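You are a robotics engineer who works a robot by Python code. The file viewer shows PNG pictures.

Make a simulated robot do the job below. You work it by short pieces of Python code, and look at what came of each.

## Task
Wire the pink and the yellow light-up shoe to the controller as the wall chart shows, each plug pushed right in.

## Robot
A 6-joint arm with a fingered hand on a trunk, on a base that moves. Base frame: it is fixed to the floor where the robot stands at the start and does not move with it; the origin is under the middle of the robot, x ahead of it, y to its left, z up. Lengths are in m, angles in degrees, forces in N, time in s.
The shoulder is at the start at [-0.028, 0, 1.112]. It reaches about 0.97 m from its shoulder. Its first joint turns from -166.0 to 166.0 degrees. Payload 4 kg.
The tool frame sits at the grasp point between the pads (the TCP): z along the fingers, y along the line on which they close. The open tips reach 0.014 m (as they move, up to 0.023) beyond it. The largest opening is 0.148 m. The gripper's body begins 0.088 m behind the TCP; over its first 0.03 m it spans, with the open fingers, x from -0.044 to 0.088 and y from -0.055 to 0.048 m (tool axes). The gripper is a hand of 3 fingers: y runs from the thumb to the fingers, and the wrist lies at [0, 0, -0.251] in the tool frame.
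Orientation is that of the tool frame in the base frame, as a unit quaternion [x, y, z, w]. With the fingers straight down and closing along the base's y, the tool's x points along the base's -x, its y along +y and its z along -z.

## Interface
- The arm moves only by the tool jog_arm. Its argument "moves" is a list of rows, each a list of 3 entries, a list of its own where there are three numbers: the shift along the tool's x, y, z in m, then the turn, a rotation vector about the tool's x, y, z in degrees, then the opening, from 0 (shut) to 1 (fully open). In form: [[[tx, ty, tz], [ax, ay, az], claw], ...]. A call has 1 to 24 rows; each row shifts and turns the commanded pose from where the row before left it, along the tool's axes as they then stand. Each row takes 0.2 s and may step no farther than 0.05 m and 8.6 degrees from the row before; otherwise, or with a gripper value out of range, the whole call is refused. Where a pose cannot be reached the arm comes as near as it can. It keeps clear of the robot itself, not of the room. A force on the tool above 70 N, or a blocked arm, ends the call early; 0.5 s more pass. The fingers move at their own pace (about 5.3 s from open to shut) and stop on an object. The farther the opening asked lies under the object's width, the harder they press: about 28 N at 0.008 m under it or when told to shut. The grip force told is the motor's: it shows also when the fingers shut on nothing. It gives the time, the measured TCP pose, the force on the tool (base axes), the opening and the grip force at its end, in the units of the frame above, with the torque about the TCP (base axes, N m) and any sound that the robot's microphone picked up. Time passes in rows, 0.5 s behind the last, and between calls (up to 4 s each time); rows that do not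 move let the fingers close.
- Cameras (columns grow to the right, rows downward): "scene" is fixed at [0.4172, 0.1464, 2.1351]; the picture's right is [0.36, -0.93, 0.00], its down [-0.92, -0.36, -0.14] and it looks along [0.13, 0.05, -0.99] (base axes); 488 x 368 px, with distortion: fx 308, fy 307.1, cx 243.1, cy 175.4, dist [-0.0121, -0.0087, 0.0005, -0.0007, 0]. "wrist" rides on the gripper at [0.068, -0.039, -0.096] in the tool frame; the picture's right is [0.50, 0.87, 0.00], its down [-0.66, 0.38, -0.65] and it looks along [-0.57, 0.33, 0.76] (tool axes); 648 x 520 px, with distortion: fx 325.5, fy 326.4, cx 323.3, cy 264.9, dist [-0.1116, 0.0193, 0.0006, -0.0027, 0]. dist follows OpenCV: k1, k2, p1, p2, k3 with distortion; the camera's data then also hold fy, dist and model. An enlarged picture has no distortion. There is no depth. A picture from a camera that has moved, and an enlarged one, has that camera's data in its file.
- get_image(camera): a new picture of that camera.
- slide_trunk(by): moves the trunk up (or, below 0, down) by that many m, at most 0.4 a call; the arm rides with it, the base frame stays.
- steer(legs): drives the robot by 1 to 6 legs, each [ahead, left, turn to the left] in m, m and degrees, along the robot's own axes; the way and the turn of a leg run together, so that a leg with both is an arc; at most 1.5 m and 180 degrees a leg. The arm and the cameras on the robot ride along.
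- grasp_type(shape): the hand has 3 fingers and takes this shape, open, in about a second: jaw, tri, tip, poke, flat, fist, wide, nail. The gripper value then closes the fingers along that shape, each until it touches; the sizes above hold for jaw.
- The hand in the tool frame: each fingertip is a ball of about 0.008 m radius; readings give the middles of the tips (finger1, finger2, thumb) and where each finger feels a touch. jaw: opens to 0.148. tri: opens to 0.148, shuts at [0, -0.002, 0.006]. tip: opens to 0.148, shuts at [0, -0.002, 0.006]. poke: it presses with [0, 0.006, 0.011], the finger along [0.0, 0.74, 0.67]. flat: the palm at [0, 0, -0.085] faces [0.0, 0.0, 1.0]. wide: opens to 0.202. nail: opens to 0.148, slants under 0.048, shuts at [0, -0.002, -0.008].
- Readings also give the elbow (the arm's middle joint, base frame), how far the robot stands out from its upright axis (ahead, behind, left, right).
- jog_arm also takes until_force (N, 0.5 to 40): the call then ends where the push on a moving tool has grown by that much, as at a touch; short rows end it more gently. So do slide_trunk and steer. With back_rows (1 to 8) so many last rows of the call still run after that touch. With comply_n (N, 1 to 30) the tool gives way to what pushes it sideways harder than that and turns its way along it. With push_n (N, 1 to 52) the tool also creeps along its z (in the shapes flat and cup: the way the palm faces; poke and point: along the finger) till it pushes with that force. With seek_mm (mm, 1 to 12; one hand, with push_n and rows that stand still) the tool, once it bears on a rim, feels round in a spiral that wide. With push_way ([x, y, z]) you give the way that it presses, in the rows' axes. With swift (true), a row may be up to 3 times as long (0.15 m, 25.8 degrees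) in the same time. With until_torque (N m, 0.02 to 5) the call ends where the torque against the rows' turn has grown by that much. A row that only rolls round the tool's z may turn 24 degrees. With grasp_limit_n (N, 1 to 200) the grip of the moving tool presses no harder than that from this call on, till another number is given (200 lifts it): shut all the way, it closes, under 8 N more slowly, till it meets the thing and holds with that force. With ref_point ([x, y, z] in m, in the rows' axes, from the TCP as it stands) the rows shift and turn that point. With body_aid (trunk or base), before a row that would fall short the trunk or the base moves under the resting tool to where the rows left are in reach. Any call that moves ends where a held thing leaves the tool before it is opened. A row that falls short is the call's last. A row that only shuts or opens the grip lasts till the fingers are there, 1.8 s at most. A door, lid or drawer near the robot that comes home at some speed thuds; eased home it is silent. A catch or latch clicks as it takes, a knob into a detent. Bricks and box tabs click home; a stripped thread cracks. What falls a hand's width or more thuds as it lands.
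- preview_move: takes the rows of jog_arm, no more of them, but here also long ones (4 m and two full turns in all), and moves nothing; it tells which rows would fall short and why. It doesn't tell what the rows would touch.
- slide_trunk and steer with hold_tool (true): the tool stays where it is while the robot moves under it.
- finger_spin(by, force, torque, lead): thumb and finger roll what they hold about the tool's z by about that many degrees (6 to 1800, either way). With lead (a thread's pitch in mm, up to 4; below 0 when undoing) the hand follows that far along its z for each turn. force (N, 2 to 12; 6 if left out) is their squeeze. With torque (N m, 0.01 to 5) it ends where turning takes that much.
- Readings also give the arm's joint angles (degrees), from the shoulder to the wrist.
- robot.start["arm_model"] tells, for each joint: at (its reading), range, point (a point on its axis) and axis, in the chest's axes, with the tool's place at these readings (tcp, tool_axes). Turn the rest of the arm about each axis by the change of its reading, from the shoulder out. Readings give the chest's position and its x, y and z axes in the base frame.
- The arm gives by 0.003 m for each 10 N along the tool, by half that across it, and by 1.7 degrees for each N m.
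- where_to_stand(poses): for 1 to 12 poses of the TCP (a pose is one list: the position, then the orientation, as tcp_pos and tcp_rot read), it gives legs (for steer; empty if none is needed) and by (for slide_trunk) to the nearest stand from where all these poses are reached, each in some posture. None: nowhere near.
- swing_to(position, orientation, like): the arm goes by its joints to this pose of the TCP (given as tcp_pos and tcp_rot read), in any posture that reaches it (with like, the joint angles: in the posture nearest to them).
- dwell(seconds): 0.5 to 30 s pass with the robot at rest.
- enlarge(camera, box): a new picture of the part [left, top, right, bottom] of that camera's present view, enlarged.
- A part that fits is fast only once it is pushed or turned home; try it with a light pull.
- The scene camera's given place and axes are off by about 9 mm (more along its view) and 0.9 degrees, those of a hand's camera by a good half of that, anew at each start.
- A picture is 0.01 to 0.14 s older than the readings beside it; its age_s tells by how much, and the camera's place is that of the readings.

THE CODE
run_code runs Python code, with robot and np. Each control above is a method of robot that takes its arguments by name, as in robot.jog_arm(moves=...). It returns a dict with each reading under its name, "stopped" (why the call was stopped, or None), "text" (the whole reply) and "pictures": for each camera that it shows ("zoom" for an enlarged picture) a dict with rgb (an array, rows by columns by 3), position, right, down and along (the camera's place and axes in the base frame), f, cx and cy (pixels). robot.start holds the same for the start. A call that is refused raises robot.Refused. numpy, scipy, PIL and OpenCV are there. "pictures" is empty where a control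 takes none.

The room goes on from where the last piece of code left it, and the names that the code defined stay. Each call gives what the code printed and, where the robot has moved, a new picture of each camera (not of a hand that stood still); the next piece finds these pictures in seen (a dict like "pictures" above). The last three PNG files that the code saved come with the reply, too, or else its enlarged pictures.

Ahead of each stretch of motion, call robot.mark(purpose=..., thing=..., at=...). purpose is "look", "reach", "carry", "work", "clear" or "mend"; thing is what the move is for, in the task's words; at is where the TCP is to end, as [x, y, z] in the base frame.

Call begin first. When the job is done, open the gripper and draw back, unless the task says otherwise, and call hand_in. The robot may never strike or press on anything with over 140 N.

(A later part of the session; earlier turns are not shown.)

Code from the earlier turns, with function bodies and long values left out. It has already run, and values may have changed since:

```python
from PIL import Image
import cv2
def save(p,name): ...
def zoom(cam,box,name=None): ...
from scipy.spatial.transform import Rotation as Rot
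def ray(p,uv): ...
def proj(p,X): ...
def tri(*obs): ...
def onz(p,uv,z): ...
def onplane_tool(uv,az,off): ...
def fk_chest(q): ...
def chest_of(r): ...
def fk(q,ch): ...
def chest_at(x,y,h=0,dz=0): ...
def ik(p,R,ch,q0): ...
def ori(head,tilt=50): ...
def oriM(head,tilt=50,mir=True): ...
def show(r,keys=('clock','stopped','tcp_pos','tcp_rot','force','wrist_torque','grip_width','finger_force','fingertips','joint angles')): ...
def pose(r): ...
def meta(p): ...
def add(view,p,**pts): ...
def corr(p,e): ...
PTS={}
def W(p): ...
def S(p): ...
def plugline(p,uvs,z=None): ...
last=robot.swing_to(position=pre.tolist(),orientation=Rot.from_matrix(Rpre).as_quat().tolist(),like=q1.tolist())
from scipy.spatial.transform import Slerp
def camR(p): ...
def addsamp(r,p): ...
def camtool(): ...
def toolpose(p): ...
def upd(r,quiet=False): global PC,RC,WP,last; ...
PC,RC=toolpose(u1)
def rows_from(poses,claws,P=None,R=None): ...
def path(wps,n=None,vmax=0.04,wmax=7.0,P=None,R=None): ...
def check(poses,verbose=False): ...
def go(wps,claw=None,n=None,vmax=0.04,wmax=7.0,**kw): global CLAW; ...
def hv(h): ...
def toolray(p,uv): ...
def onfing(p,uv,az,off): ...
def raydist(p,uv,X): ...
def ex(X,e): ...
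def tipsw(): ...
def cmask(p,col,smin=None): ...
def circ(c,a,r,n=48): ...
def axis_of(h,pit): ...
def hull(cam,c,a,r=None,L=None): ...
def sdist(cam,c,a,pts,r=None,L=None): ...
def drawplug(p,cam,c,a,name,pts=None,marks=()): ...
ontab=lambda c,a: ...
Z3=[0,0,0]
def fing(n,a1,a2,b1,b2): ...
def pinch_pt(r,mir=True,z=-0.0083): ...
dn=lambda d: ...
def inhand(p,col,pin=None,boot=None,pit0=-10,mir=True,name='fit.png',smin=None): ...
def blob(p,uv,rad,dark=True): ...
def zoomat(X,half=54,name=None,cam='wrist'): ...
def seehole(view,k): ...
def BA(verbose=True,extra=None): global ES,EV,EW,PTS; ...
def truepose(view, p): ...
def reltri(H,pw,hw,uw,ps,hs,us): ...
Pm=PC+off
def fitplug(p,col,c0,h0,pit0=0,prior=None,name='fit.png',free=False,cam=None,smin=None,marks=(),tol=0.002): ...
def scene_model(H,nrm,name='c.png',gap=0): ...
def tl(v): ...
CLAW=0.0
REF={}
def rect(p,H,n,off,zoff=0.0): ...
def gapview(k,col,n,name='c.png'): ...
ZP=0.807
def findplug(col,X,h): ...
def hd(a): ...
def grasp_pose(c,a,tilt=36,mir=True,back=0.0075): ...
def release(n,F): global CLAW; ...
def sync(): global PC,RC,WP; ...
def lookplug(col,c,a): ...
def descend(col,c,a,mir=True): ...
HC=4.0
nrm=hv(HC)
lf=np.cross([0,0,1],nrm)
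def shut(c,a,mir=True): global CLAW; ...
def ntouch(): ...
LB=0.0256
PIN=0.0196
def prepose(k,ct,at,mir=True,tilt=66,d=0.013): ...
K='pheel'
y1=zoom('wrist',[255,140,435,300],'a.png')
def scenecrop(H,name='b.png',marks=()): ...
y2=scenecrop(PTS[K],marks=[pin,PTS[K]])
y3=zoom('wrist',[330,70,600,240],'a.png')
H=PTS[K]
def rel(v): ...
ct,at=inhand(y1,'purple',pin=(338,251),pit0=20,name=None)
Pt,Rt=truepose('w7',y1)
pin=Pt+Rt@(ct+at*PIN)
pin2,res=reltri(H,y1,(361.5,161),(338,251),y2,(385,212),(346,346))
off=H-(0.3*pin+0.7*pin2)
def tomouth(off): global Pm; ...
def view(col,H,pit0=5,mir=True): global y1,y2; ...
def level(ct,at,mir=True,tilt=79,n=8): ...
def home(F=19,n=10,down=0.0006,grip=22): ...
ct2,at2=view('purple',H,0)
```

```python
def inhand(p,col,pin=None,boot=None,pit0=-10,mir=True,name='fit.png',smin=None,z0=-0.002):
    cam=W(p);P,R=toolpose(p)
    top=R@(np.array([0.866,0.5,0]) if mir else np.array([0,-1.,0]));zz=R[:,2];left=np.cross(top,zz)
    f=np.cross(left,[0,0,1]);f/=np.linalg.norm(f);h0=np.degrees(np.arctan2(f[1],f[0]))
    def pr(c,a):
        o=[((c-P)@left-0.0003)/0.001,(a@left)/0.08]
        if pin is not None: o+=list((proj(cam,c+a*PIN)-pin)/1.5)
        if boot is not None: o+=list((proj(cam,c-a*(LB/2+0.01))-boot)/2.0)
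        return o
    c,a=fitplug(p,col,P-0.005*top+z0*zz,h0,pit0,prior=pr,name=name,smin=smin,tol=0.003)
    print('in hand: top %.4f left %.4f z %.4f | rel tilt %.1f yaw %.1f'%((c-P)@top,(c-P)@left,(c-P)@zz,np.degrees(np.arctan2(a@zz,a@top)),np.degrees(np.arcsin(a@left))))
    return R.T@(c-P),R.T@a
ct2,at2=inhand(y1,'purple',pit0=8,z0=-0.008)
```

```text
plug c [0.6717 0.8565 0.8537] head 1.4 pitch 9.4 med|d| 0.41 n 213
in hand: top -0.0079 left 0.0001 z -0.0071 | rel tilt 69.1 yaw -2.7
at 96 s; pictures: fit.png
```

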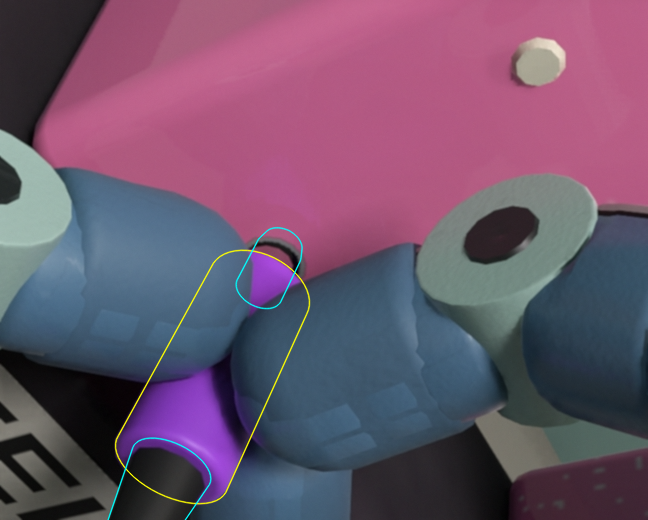

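```python
Pb=PC.copy()
s_=tl((-lf*0.0007+[0,0,0.0033])/5)
upd(robot.jog_arm(moves=[[s_,Z3,0.0]]*5+[[Z3,Z3,0.0]]*4,push_n=14,push_way=tl(nrm),grasp_limit_n=20));print('moved',rel(PC-Pb))
def view(col,H,pit0=5,mir=True,z0=-0.003):
    global y1,y2
    sync();y1=zoom('wrist',[255,165,425,315]);y2=scenecrop(H)
    c_,a_=inhand(y1,col,pit0=pit0,mir=mir,z0=z0);cw=PC+RC@c_;aw=RC@a_
    print('body front to face %.4f'%((H-cw-aw*LB/2)@nrm));return c_,a_
ct2,at2=view('purple',H,2,z0=-0.008);_=gapview(K,'purple',nrm)
```

```text
clock: 98.4
tcp_pos: [0.6786, 0.8571, 0.8595]
force: [-11.6, 0.5, -6.5]
mean force: [-13.89, 1.17, -6.29]
wrist_torque: [0.0, 0.18, 0.01]
grip_width: 0.008
finger_force: 19.7
fingertips: [[0.0018, 0.0023, -0.0131], [-0.0135, 0.0062, -0.0074], [0.0, -0.0133, -0.0064]]
touch: [[-0.0037, -0.0006, -0.0083], [-0.0125, -0.0003, -0.0011], [-0.0048, -0.009, -0.0009]]
joint angles: [-51.5, 69.5, 0.0, 71.3, 56.9, -62.0, 27.4]
joints allow a turn about the tool's z of: [140.0, -200.0]
PC [0.68   0.8567 0.8604]
moved fwd -0.0003 left -0.0003 up 0.0004
plug c [0.6717 0.8564 0.8538] head 1.4 pitch 6.7 med|d| 0.45 n 209
in hand: top -0.0081 left 0.0004 z -0.0068 | rel tilt 71.6 yaw -2.7
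body front to face 0.0040
pheel front edge -4.5  rear edge -32.0  boot end -35.0 mm
at 98 s; pictures: scene, wrist, b.png, fit.png, c.png
```

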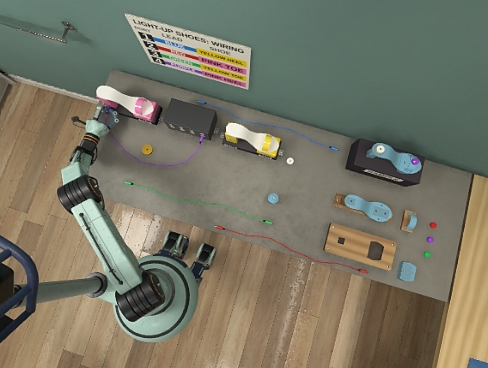

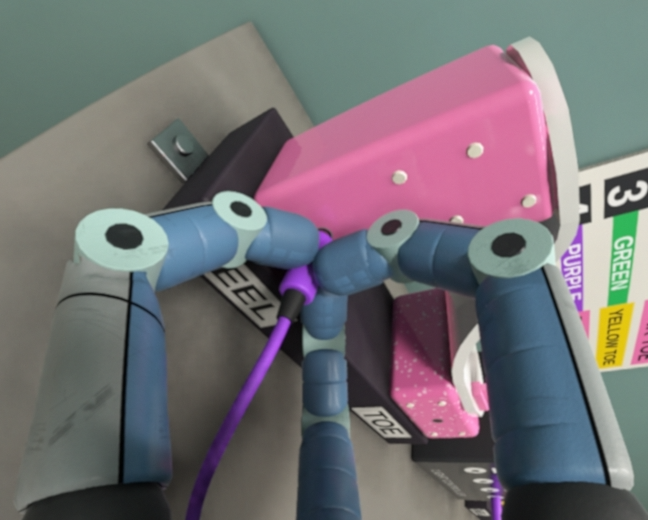

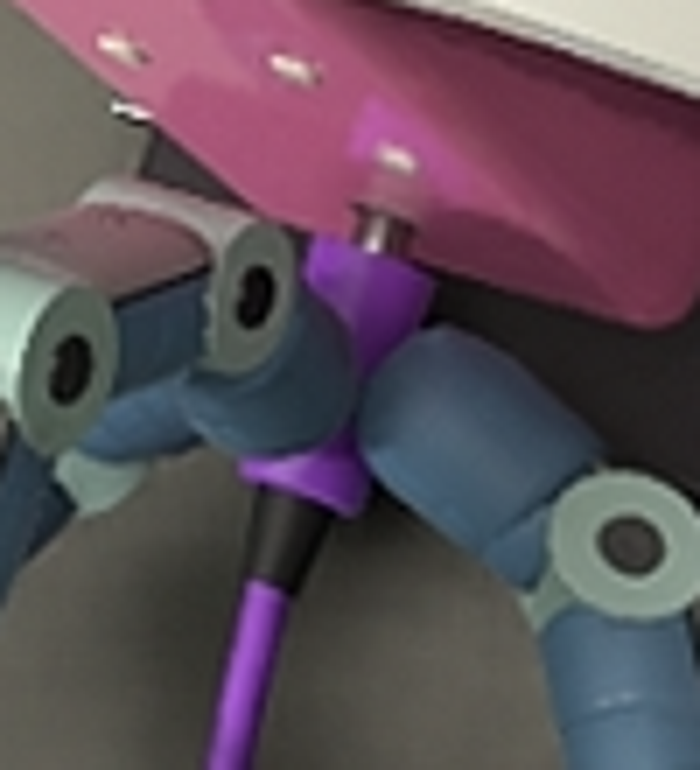

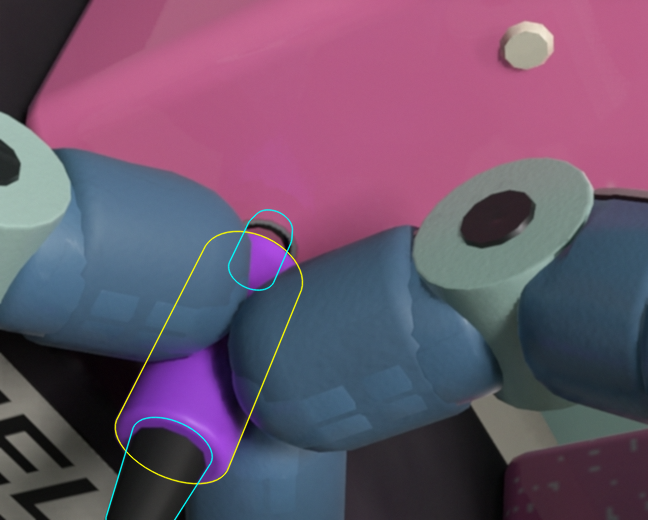

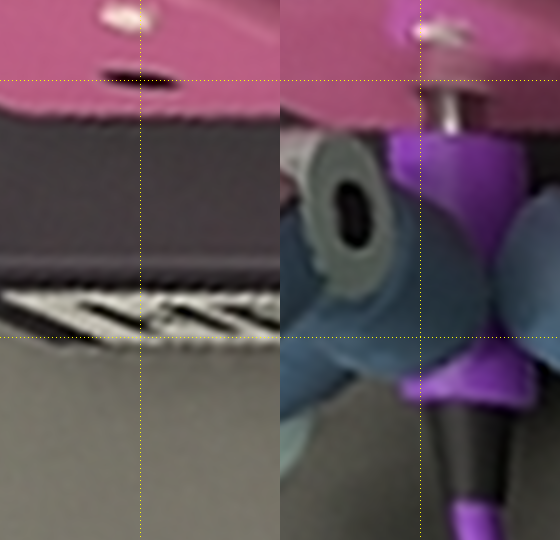

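```python
Pb=PC.copy()
piv=PC+RC@(ct2+at2*0.018)
poses=[]
for k in range(1,6):
    Q=Rot.from_rotvec(np.radians(k/5*(8*lf+np.array([0,0,2.0])))).as_matrix();poses.append((piv+Q@(PC-piv)+k/5*np.array([0,0.0005,-0.003]),Q@RC))
print(poses[-1][1][:,2],poses[-1][1]@at2)
upd(robot.jog_arm(moves=rows_from(poses,[0]*5)+[[Z3,Z3,0.0]]*4,push_n=14,push_way=(poses[-1][1].T@nrm).tolist()));print('moved',rel(PC-Pb))
ct2,at2=view('purple',H,2,z0=-0.008);_=gapview(K,'purple',nrm)
```

```text
[ 0.9364  0.1013 -0.3361] [ 0.998   0.0598 -0.0223]
clock: 100.6
tcp_pos: [0.6829, 0.8573, 0.8601]
force: [-12.0, 2.0, -2.6]
mean force: [-11.68, 0.31, -2.55]
wrist_torque: [0.0, 0.14, -0.01]
grip_width: 0.0079
finger_force: 19.8
fingertips: [[0.0013, 0.0007, -0.0151], [-0.0135, 0.0062, -0.0074], [0.0, -0.0133, -0.0064]]
touch: [[-0.0037, -0.0018, -0.009], [-0.0119, -0.0005, -0.0025], [-0.0045, -0.0099, -0.0005]]
joint angles: [-50.5, 65.3, 0.0, 73.5, 60.3, -53.0, 23.9]
joints allow a turn about the tool's z of: [150.0, -190.0]
PC [0.6836 0.8578 0.8598]
moved fwd 0.0037 left 0.0009 up -0.0006
plug c [0.6741 0.8575 0.8542] head 2.0 pitch 4.1 med|d| 0.36 n 220
in hand: top -0.0085 left 0.0006 z -0.0071 | rel tilt 66.6 yaw -3.8
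body front to face 0.0015
pheel front edge -0.5  rear edge -29.3  boot end -39.8 mm
at 101 s; pictures: scene, wrist, b.png, fit.png, c.png
```

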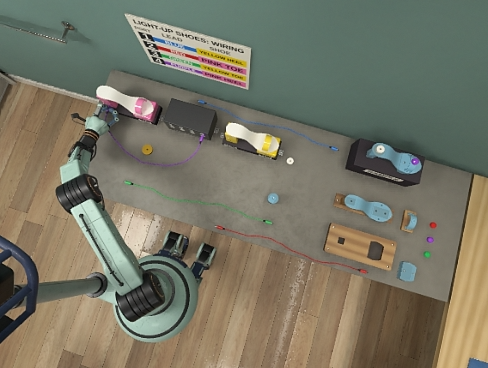

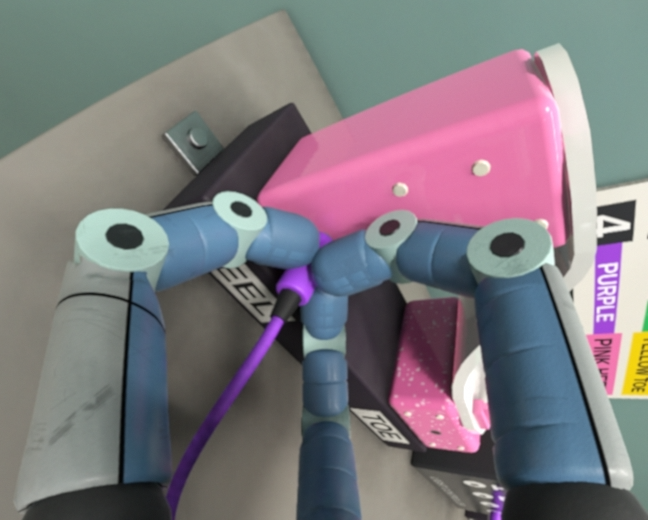

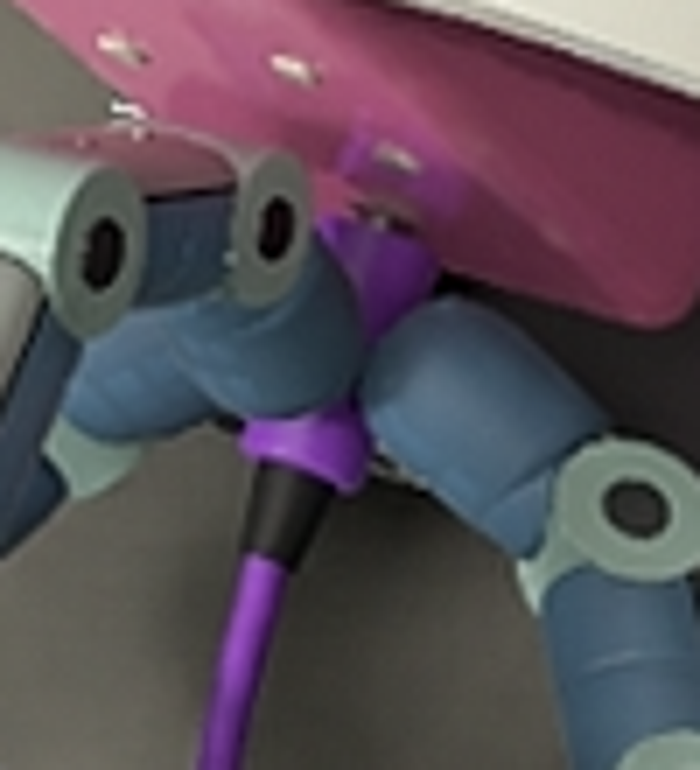

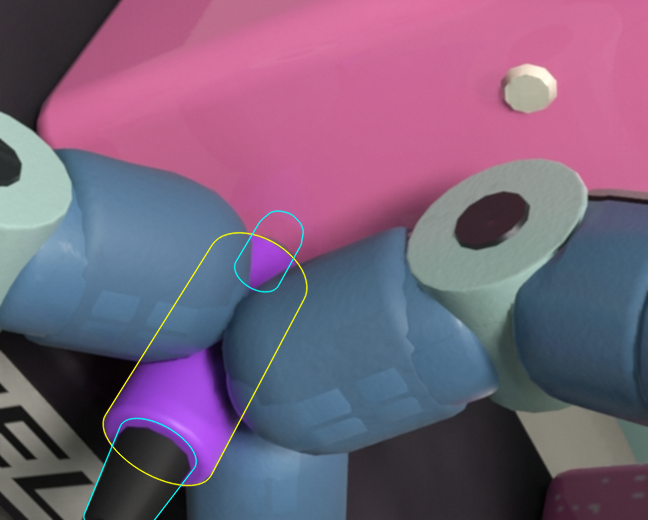

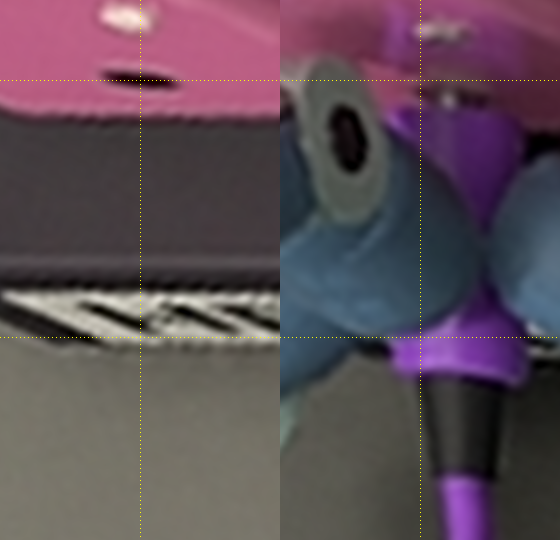

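```python
def toshoulder(col,ct,at,mir=True):
    global CLAW
    F=np.array(last.get('mean force',last['force']));u=F/2000
    cw=PC+RC@ct;aw=RC@at;Rs=oriM(HC,84,mir);Ps=cw-aw*(LB/2+0.0025)
    CLAW=0.125
    poses=path([(Ps,Rs)],n=6,vmax=0.008,wmax=4);assert check(poses)
    rows=[[tl(u*0.5),Z3,0.0],[tl(u*0.5),Z3,CLAW],[tl(-nrm*0.0002),Z3,CLAW]]+rows_from(poses,[CLAW]*len(poses))
    upd(robot.jog_arm(moves=rows));sync();print('err',rel(PC-Ps))
    p=zoom('wrist',[255,150,425,300],'a.png')
    c,a=fitplug(p,col,cw,hd(aw),np.degrees(np.arcsin(aw[2])),prior=lambda c,a:np.r_[(c-cw)/0.0012,(a-aw)/0.05],tol=0.003)
    e=c-a*(LB/2+0.0025)-PC;print('to go',rel(e));return e
e=toshoulder('purple',ct2,at2);_=gapview(K,'purple',nrm)
```

```text
rows 6 ik err 0.0 max dq 4.7 min [-53.  66.   0.  72.  54. -70.  24.] max [-51.  73.   0.  73.  60. -54.  31.]
clock: 102.8
tcp_pos: [0.6576, 0.8548, 0.8528]
force: [0.0, 0.1, 1.3]
wrist_torque: [0.03, 0.03, -0.03]
grip_width: 0.0188
finger_force: 0.0
fingertips: [[0.0144, 0.0092, -0.0078], [-0.0137, 0.0098, -0.0079], [0.0003, -0.0182, -0.008]]
joint angles: [-53.1, 72.3, 0.0, 72.8, 53.6, -70.2, 31.7]
joints allow a turn about the tool's z of: [140.0, -200.0]
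PC [0.657  0.8552 0.8513]
err fwd -0.0019 left -0.0016 up -0.0018
plug c [0.6741 0.8565 0.8533] head 3.3 pitch 3.8 med|d| 0.40 n 431
to go fwd 0.0019 left 0.0002 up 0.0009
pheel front edge -2.1  rear edge -28.1  boot end -33.7 mm
at 103 s; pictures: scene, wrist, a.png, fit.png, c.png
```

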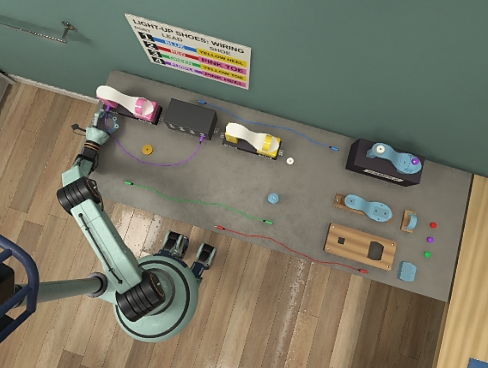

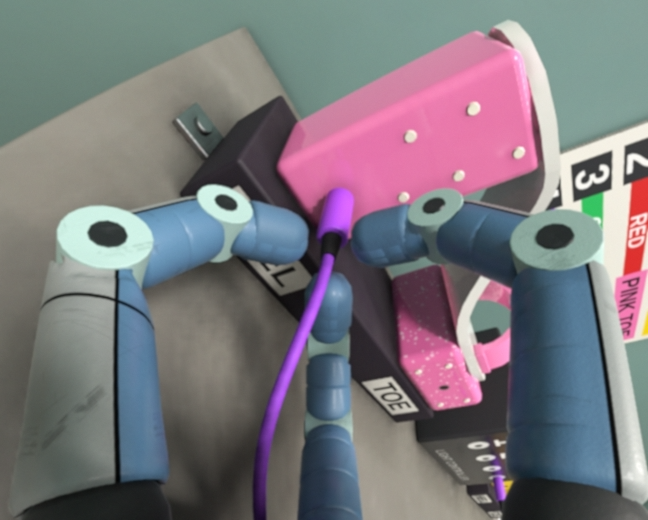

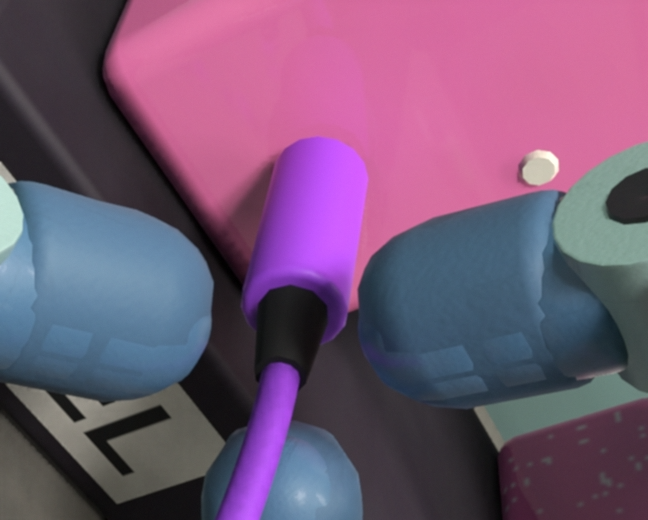

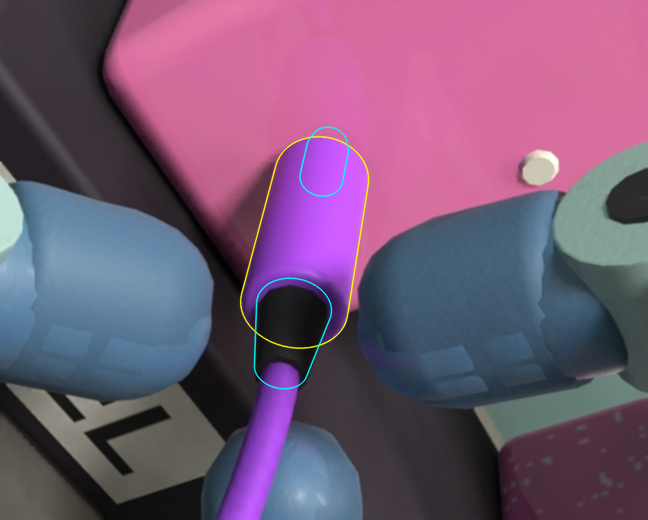

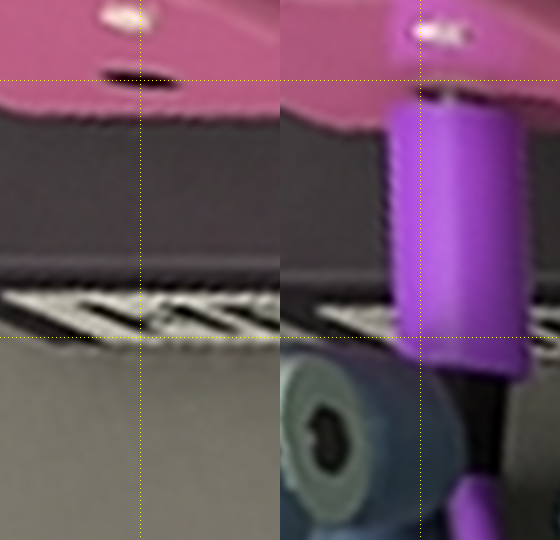

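```python
def shoulderpush(e,up=0.0015,F=21):
    global CLAW
    CLAW=0.0;e=e-min(e@nrm,0.001)*nrm
    upd(robot.jog_arm(moves=[[tl(e),Z3,0.0],[Z3,Z3,0.0],[Z3,Z3,0.0]],grasp_limit_n=12),quiet=True);print(last['fingertips'],last.get('touch'),last['grip_width'])
    Pb=PC.copy()
    upd(robot.jog_arm(moves=[[dn(-up/2),Z3,0.0]]*2+[[Z3,Z3,0.0]]*8,push_n=F,push_way=tl(nrm),grasp_limit_n=14));print('moved',rel(PC-Pb))
shoulderpush(e)
y1=zoom('wrist',[255,150,425,300],'a.png');_=gapview(K,'purple',nrm)
```

```text
[[0.0054, 0.0037, -0.0078], [-0.009, 0.0061, -0.0081], [0.0005, -0.0109, -0.0078]] [[0.0014, 0.0007, -0.0012], [-0.0037, 0.001, -0.0069], [-0.0008, -0.0041, -0.0053]] 0.0036
clock: 106.1
tcp_pos: [0.6624, 0.8556, 0.8565]
force: [-20.0, -3.4, 0.8]
mean force: [-18.8, -3.12, 0.58]
wrist_torque: [-0.02, 0.08, -0.04]
grip_width: 0.0044
finger_force: 14.1
fingertips: [[0.0057, 0.0028, -0.0101], [-0.0096, 0.005, -0.009], [0.0, -0.0096, -0.0085]]
touch: [[0.0009, 0.0013, -0.0032], [-0.0056, 0.0005, -0.0014], [-0.0022, -0.0051, -0.0043]]
joint angles: [-52.6, 72.3, 0.0, 71.8, 53.5, -69.2, 30.9]
joints allow a turn about the tool's z of: [140.0, -200.0]
heard: snap
PC [0.6625 0.8562 0.8561]
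moved fwd 0.0050 left 0.0009 up 0.0020
pheel front edge -1.1  rear edge -25.1  boot end -43.0 mm
at 106 s; pictures: scene, wrist, a.png, c.png
```

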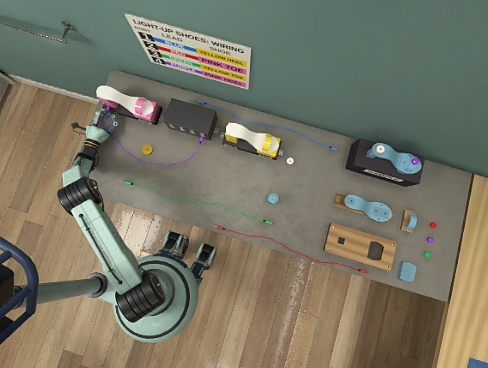

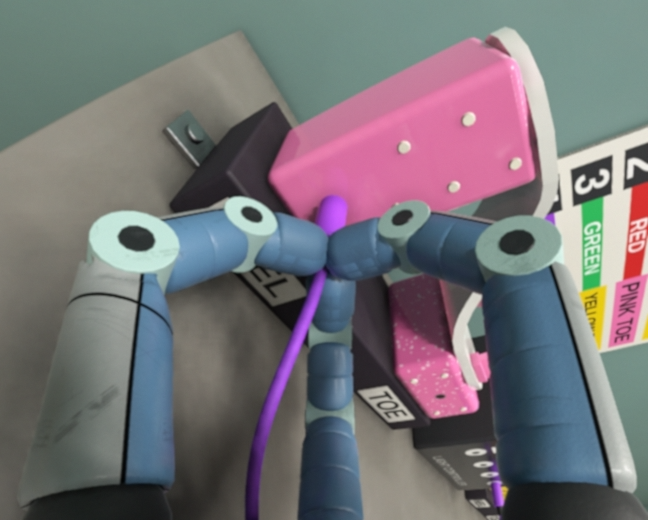

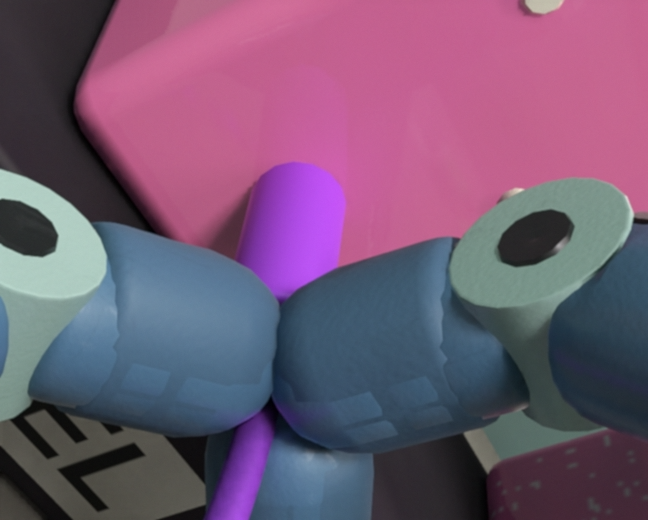

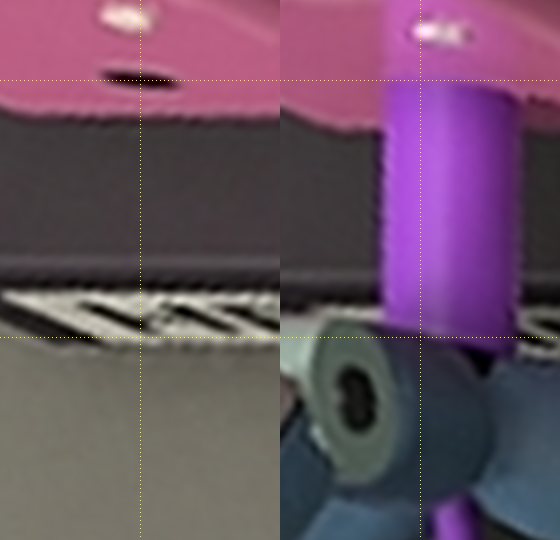

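```python
robot.mark(purpose='clear',thing='purple plug in the pink heel',at=(PC-nrm*0.022+[0,0,0.006]).tolist())
release(nrm,20)
def gapview(k,col,n,name='c.png'):
    H=PTS[k];p0,uv=REF[k];off=uv-proj(S(p0),H)
    p=zoomat(H-0.015*n,40,cam='scene')
    b,s,t=rect(p,H,n,off,0.006);b2,_,_=rect(p,H,n,off,0.0026)
    def edge(sig,lo,hi):
        g=np.linalg.norm(np.gradient(cv2.GaussianBlur(sig,(1,0),sigmaX=0.1,sigmaY=3),axis=0),axis=1);i=np.where((s>lo)&(s<hi))[0];return s[i[np.argmax(g[i])]]*1000
    band=b[:,125:155].astype(float).mean(1);band2=b2[:,130:150].astype(float).mean(1)
    print(k,'front edge %.1f  rear edge %.1f  boot end %.1f mm'%(edge(band,-0.006,0.0008),edge(band,-0.032,-0.023),edge(band2,-0.043,-0.033)))
    for im in(b,b2):
        im[80,::4]=(255,255,0);im[::4,140]=(255,255,0);im[80+260,::4]=(255,255,0);im[80+360,::4]=(255,255,0)
    out=np.hstack([b,b2])
    if name: Image.fromarray(out).save(name)
    return out
Image.fromarray(np.hstack([gapview('pheel','purple',nrm,None),gapview('port4','purple',nrm,None)])).save('c.png')
sync();p=zoomat(PTS['port4']-0.01*nrm,54,'a.png');p=zoomat(PTS['pheel']-0.01*nrm,54,'b.png')
```

```text
clock: 108.0
tcp_pos: [0.6395, 0.855, 0.862]
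force: [-0.5, 0.1, 0.2]
wrist_torque: [0.01, -0.03, 0.0]
grip_width: 0.0206
finger_force: 0.1
fingertips: [[0.0163, 0.0085, -0.0076], [-0.0157, 0.0101, -0.0077], [-0.0003, -0.0176, -0.0083]]
joint angles: [-54.5, 70.1, 0.0, 76.8, 54.3, -71.9, 32.8]
joints allow a turn about the tool's z of: [140.0, -200.0]
PC [0.6397 0.8546 0.8608]
pheel front edge 0.2  rear edge -26.2  boot end -36.2 mm
port4 front edge 0.1  rear edge -25.9  boot end -36.0 mm
at 108 s; pictures: scene, wrist, c.png, a.png, b.png
```

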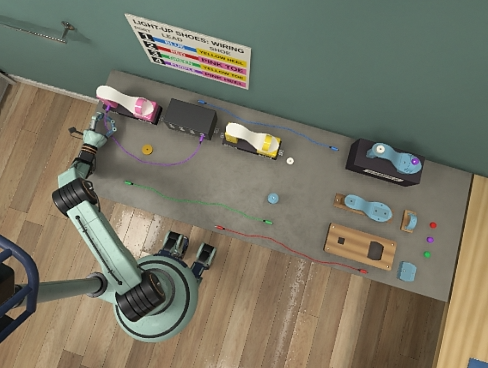

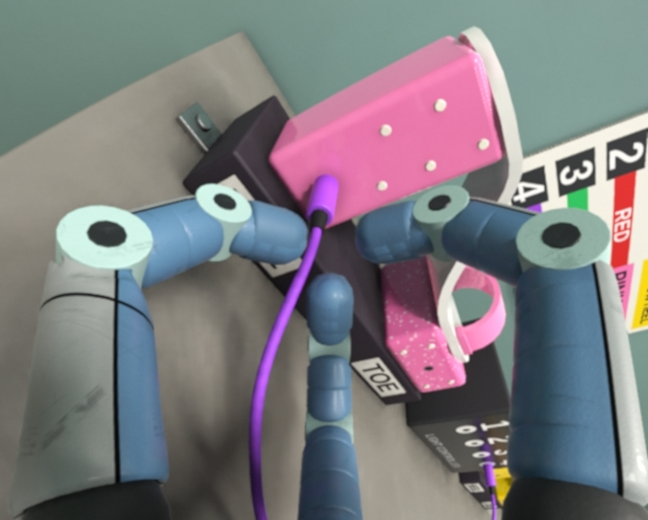

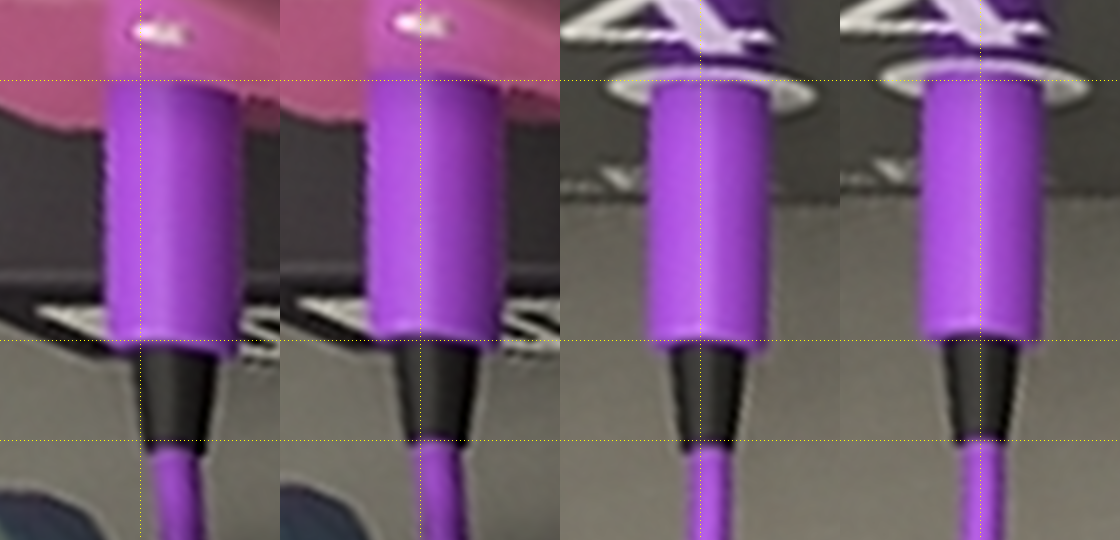

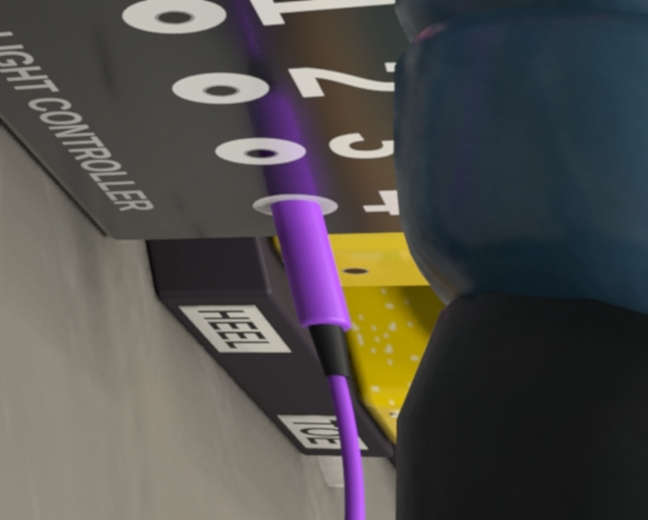

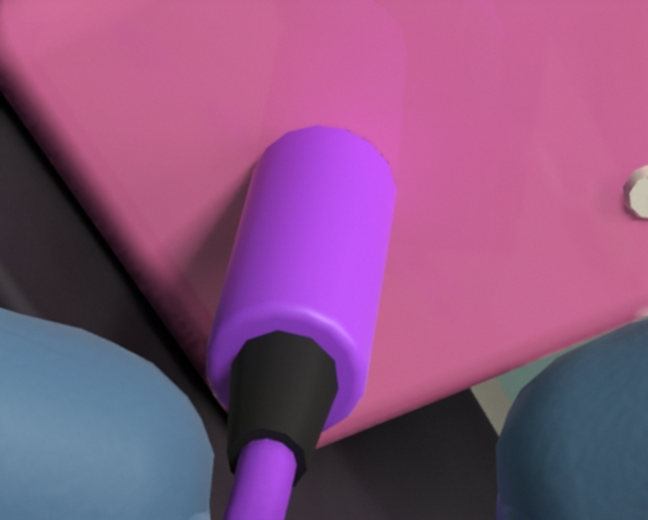

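```python
c,a=findplug('green',[0.40,0.66,ZP],95)
Pg,Rg=grasp_pose(c,a)
robot.mark(purpose='reach',thing='green lead, left plug',at=Pg.tolist())
wps=[(PC+[-0.015,-0.002,0.035],oriM(6,78)),([0.52,0.78,0.91],oriM(50,60)),([0.42,0.69,0.875],oriM(88,42)),(Pg+[0,0,0.022],Rg)]
ok=check(path(wps,vmax=0.045),True)
```

```text
plug c [0.4008 0.6594 0.807 ] head 95.0 pitch -0.0 med|d| 0.27 n 90
rows 17 ik err 0.0 max dq 12.4 min [-56.  29.   0.  79. -83. -71.  32.] max [-25.  68.   0. 130.  57. -30.  78.]
[[-55.  68.   0.  79.  55. -71.  33.]
 [-56.  61.   0.  85.  57. -66.  32.]
 [-55.  56.   0.  94.  50. -63.  35.]
 [-53.  52.   0. 102.  42. -60.  38.]
 [-51.  48.   0. 109.  33. -57.  42.]
 [-49.  44.   0. 115.  23. -54.  45.]
 [-46.  40.   0. 119.  12. -51.  49.]
 [-42.  37.   0. 123.   0. -48.  53.]
 [-39.  35.   0. 126. -12. -45.  57.]
 [-36.  33.   0. 128. -22. -42.  59.]
 [-34.  31.   0. 129. -34. -39.  62.]
 [-31.  30.   0. 130. -46. -37.  67.]
 [-29.  29.   0. 130. -58. -35.  71.]
 [-27.  29.   0. 130. -71. -34.  76.]
 [-26.  30.   0. 130. -80. -33.  78.]
 [-25.  33.   0. 130. -82. -31.  76.]
 [-25.  34.   0. 130. -83. -30.  75.]]
at 108 s; pictures: b.png
```

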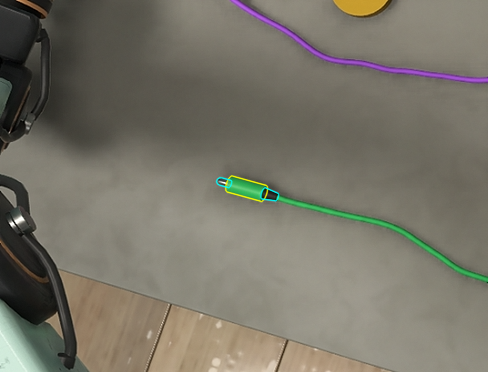

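```python
go(wps,vmax=0.045)
c0=c.copy();c,a=lookplug('green',c,a)
assert np.linalg.norm(c-c0)<0.01 and not last['stopped']
c,a=descend('green',c,a)
```

```text
rows 17 ik err 0.0 max dq 12.4 min [-56.  29.   0.  79. -83. -71.  32.] max [-25.  68.   0. 130.  57. -30.  78.]
clock: 111.8
tcp_pos: [0.3997, 0.6599, 0.8305]
force: [-0.9, -0.3, 0.5]
wrist_torque: [-0.03, 0.0, -0.02]
grip_width: 0.0201
finger_force: 0.1
fingertips: [[0.0163, 0.0085, -0.0076], [-0.0157, 0.0101, -0.0077], [-0.0003, -0.0176, -0.0083]]
joint angles: [-24.4, 33.6, 0.0, 130.3, -81.9, -30.7, 73.2]
joints allow a turn about the tool's z of: [100.0, -240.0]
PC [0.399  0.6594 0.8305]
err [-0.0015 -0.0038 -0.    ] [ 0.0806 -0.2157  0.1736]
plug c [0.4005 0.6585 0.8074] head 94.7 pitch -0.1 med|d| 0.41 n 250
pinch rel plug: along -0.0108 left 0.0006 z 0.0244
rows 9 ik err 0.0 max dq 1.0 min [-25.  34.   0. 129. -82. -31.  68.] max [-25.  38.   0. 130. -77. -31.  73.]
clock: 113.9
tcp_pos: [0.4015, 0.6649, 0.8093]
force: [0.2, 0.7, 0.5]
wrist_torque: [0.0, 0.02, 0.0]
grip_width: 0.0207
finger_force: 0.1
fingertips: [[0.0163, 0.0085, -0.0076], [-0.0164, 0.0091, -0.0079], [-0.0004, -0.0183, -0.0083]]
touch: [-, -, [-0.0045, -0.0424, -0.007]]
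joint angles: [-24.9, 37.2, 0.0, 128.8, -77.6, -30.8, 69.4]
joints allow a turn about the tool's z of: [100.0, -240.0]
stopped in row 8: the force on the tool changed by as much as was asked; the commanded pose now lies on the row's line, as far along as the tool got
PC [0.4009 0.6638 0.8097]
err [0.0008 0.0015 0.0072] [-0.0909 -0.0554 -0.1265]
plug c [0.4008 0.6577 0.808 ] head 94.6 pitch -1.3 med|d| 0.38 n 453
pinch rel plug: along -0.0064 left -0.0008 z 0.0026
at 114 s; pictures: scene, wrist, fit.png
```

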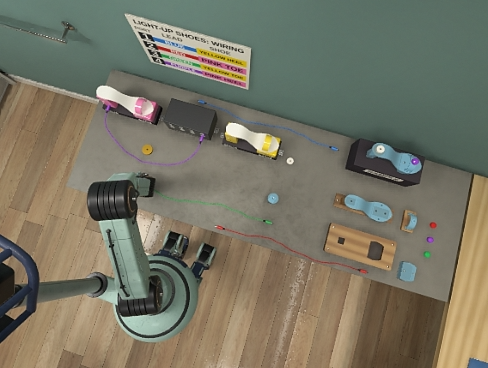

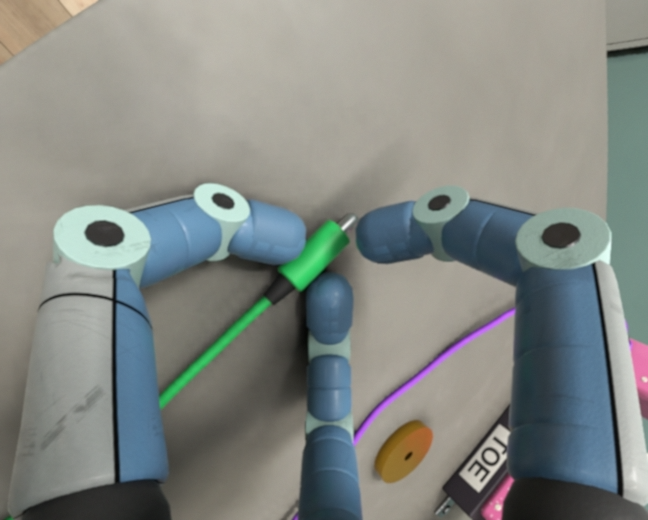

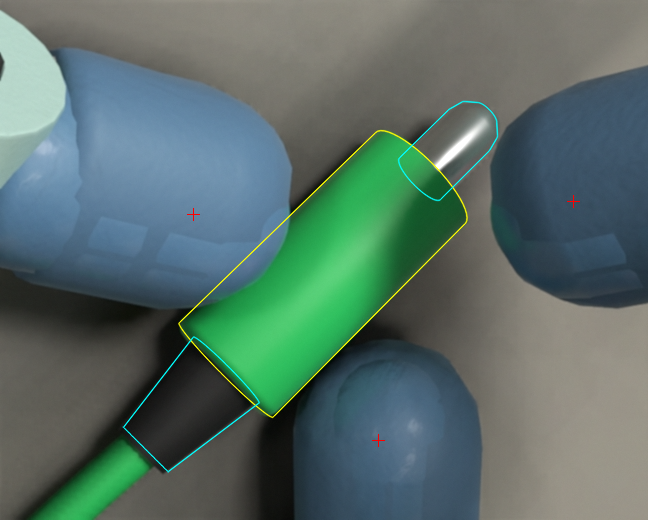

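```python
ROLL=-35.0
def Qr(): return Rot.from_rotvec(nrm*np.radians(ROLL)).as_matrix()
def oriI(tilt,mir=True): return Qr()@oriM(HC,tilt,mir)
def UL(): return Qr()@np.array([0,0,1.]),Qr()@lf
def nominal(mir=True):
    top=np.array([0.866,0.5,0]) if mir else np.array([0,-1.,0]);z=np.array([0,0,1.]);t=np.radians(45.5)
    return -0.0033*top-0.0015*z,top*np.cos(t)+z*np.sin(t)
def prepose(k,mir=True,tilt=66,d=0.016):
    ct,at=nominal(mir);Ri=oriI(tilt,mir);return PTS[k]-d*nrm-Ri@(ct+at*PIN),Ri
def measure(col,k,vid,mir=True):
    global y1,y2,H,hw,hs,ct,at
    sync();H=PTS[k];y1=zoom('wrist',[255,140,435,300] if mir else [215,140,395,300],'a.png');ct,at=inhand(y1,col,mir=mir,guess=nominal(mir))
    px=y1['f']/np.linalg.norm(H-y1['position']);hw,ar=blob(y1,proj(W(y1),H),px*0.008)
    pin=PC+RC@(ct+at*PIN)
    p0,uv=REF[k];y2=scenecrop(H,marks=[pin,H]);hs=proj(S(y2),H)+7*(uv-proj(S(p0),H))
    print('wrist hole pred',proj(W(y1),H).round(1),'seen',hw.round(1),'dia %.1f'%(2*np.sqrt(ar/np.pi)/px*1000),'pin',proj(W(y1),pin).round(1))
    print('scene hole',hs.round(1),'pin pred',proj(S(y2),pin).round(1),'|',rel(H-pin))
def inhand(p,col,pin=None,mir=True,name='fit.png',smin=None,guess=None):
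    cam=W(p);P,R=toolpose(p)
    top=R@(np.array([0.866,0.5,0]) if mir else np.array([0,-1.,0]));zz=R[:,2];left=np.cross(top,zz)
    g=guess or nominal(mir);a0=R@g[1]
    def pr(c,a):
        o=[((c-P)@left-0.0003)/0.001,(a@left)/0.08]
        if pin is not None: o+=list((proj(cam,c+a*PIN)-pin)/1.5)
        return o
    c,a=fitplug(p,col,P+R@g[0],hd(a0),np.degrees(np.arcsin(a0[2])),prior=pr,name=name,smin=smin,tol=0.003)
    print('in hand: top %.4f left %.4f z %.4f | rel tilt %.1f yaw %.1f'%((c-P)@top,(c-P)@left,(c-P)@zz,np.degrees(np.arctan2(a@zz,a@top)),np.degrees(np.arcsin(a@left))))
    return R.T@(c-P),R.T@a
shut(c,a)
assert ntouch()==3 and last['grip_width']>0.005
K='port3';Pi,Ri=prepose(K)
robot.mark(purpose='carry',thing='green lead, left plug to port 3',at=Pi.tolist())
def carry(wps,vmax=0.03):
    lift=[(PC+[0,0,z],RC) for z in (0.003,0.009,0.017)]
    poses=lift+path(wps,vmax=vmax,P=lift[-1][0],R=RC);assert check(poses)
    rows=rows_from(poses,[0.0]*len(poses))
    for i in range(0,len(rows),24):
        r=robot.jog_arm(moves=rows[i:i+24])
        if r['stopped']: break
    upd(r);print('err',PC-poses[-1][0])
carry([([0.43,0.63,0.875],oriM(78,44)),([0.55,0.51,0.90],Rot.from_rotvec(nrm*np.radians(-15)).as_matrix()@oriM(20,60)),(Pi+[-0.02,0,0.012],Ri),(Pi,Ri)])
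measure('green',K,'w8')
```

```text
clock: 115.4
tcp_pos: [0.4006, 0.6641, 0.8088]
force: [-1.1, -1.2, 2.5]
mean force: [0.48, 0.39, 2.37]
wrist_torque: [0.01, -0.04, -0.01]
grip_width: 0.0082
finger_force: 7.2
fingertips: [[0.006, 0.0031, -0.0106], [-0.0115, 0.0086, -0.007], [-0.0006, -0.0134, -0.0082]]
touch: [[0.0003, 0.0, -0.0039], [-0.0093, 0.0008, -0.0002], [-0.0056, -0.0093, -0.001]]
joint angles: [-24.7, 37.3, 0.0, 129.0, -77.4, -31.0, 68.9]
joints allow a turn about the tool's z of: [100.0, -240.0]
PC [0.4014 0.6625 0.809 ]
rows 21 ik err 0.0147 max dq 11.1 min [-25.  25.   0. 121. -81. -73.  19.] max [-17.  50.   0. 147.  34. -30.  73.]
Traceback (most recent call last):
  File "code73", line 42, in <module>
    carry([([0.43,0.63,0.875],oriM(78,44)),([0.55,0.51,0.90],Rot.from_rotvec(nrm*np.radians(-15)).as_matrix()@oriM(20,60)),(Pi+[-0.02,0,0.012],Ri),(Pi,Ri)])
    ~~~~~^^^^^^^^^^^^^^^^^^^^^^^^^^^^^^^^^^^^^^^^^^^^^^^^^^^^^^^^^^^^^^^^^^^^^^^^^^^^^^^^^^^^^^^^^^^^^^^^^^^^^^^^^^^^^^^^^^^^^^^^^^^^^^^^^^^^^^^^^^^^^^^^^^^
  File "code73", line 36, in carry
    poses=lift+path(wps,vmax=vmax,P=lift[-1][0],R=RC);assert check(poses)
                                                             ~~~~~^^^^^^^
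AssertionError
at 115 s; pictures: scene, wrist
```

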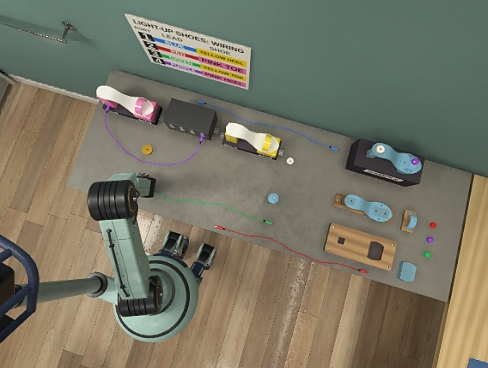

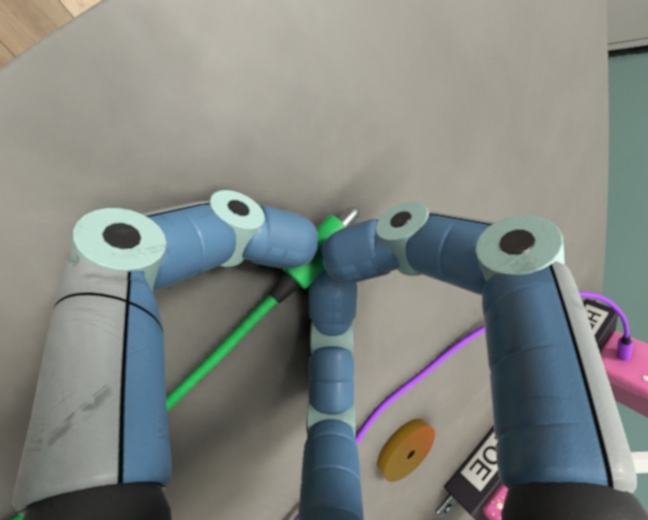

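```python
carry([([0.44,0.635,0.875],oriM(85,42)),([0.585,0.53,0.895],Rot.from_rotvec(nrm*np.radians(-12)).as_matrix()@oriM(35,54)),(Pi+[-0.018,0.003,0.012],oriI(63)),(Pi,Ri)])
measure('green',K,'w8')
```

```text
rows 21 ik err 0.0 max dq 11.7 min [-25.  25.   0. 121. -82. -71.  18.] max [-13.  50.   0. 135.  37. -30.  77.]
clock: 120.2
tcp_pos: [0.6691, 0.4643, 0.8515]
force: [1.0, -0.3, -0.6]
wrist_torque: [0.01, 0.0, 0.0]
grip_width: 0.0089
finger_force: 3.2
fingertips: [[0.0055, 0.0027, -0.0101], [-0.0101, 0.0076, -0.0082], [-0.0006, -0.0134, -0.0082]]
touch: [[0.001, 0.0003, -0.0028], [-0.0089, 0.0004, -0.0015], [-0.0047, -0.0095, -0.0018]]
joint angles: [-21.4, 49.9, 0.0, 120.9, 33.1, -70.6, 19.2]
joints allow a turn about the tool's z of: [150.0, -190.0]
PC [0.6692 0.4638 0.8515]
err [ 0.0011  0.0012 -0.0009]
plug c [0.6661 0.4632 0.8488] head 9.0 pitch 4.4 med|d| 1.13 n 183
in hand: top -0.0035 left 0.0012 z -0.0019 | rel tilt 59.3 yaw 1.6
wrist hole pred [383.6 184.9] seen [381.3 174.1] dia 5.9 pin [306.7 245.1]
scene hole [388.4 225.1] pin pred [358.7 363.6] | fwd 0.0142 left 0.0001 up 0.0057
at 120 s; pictures: scene, wrist, a.png, fit.png, b.png
```

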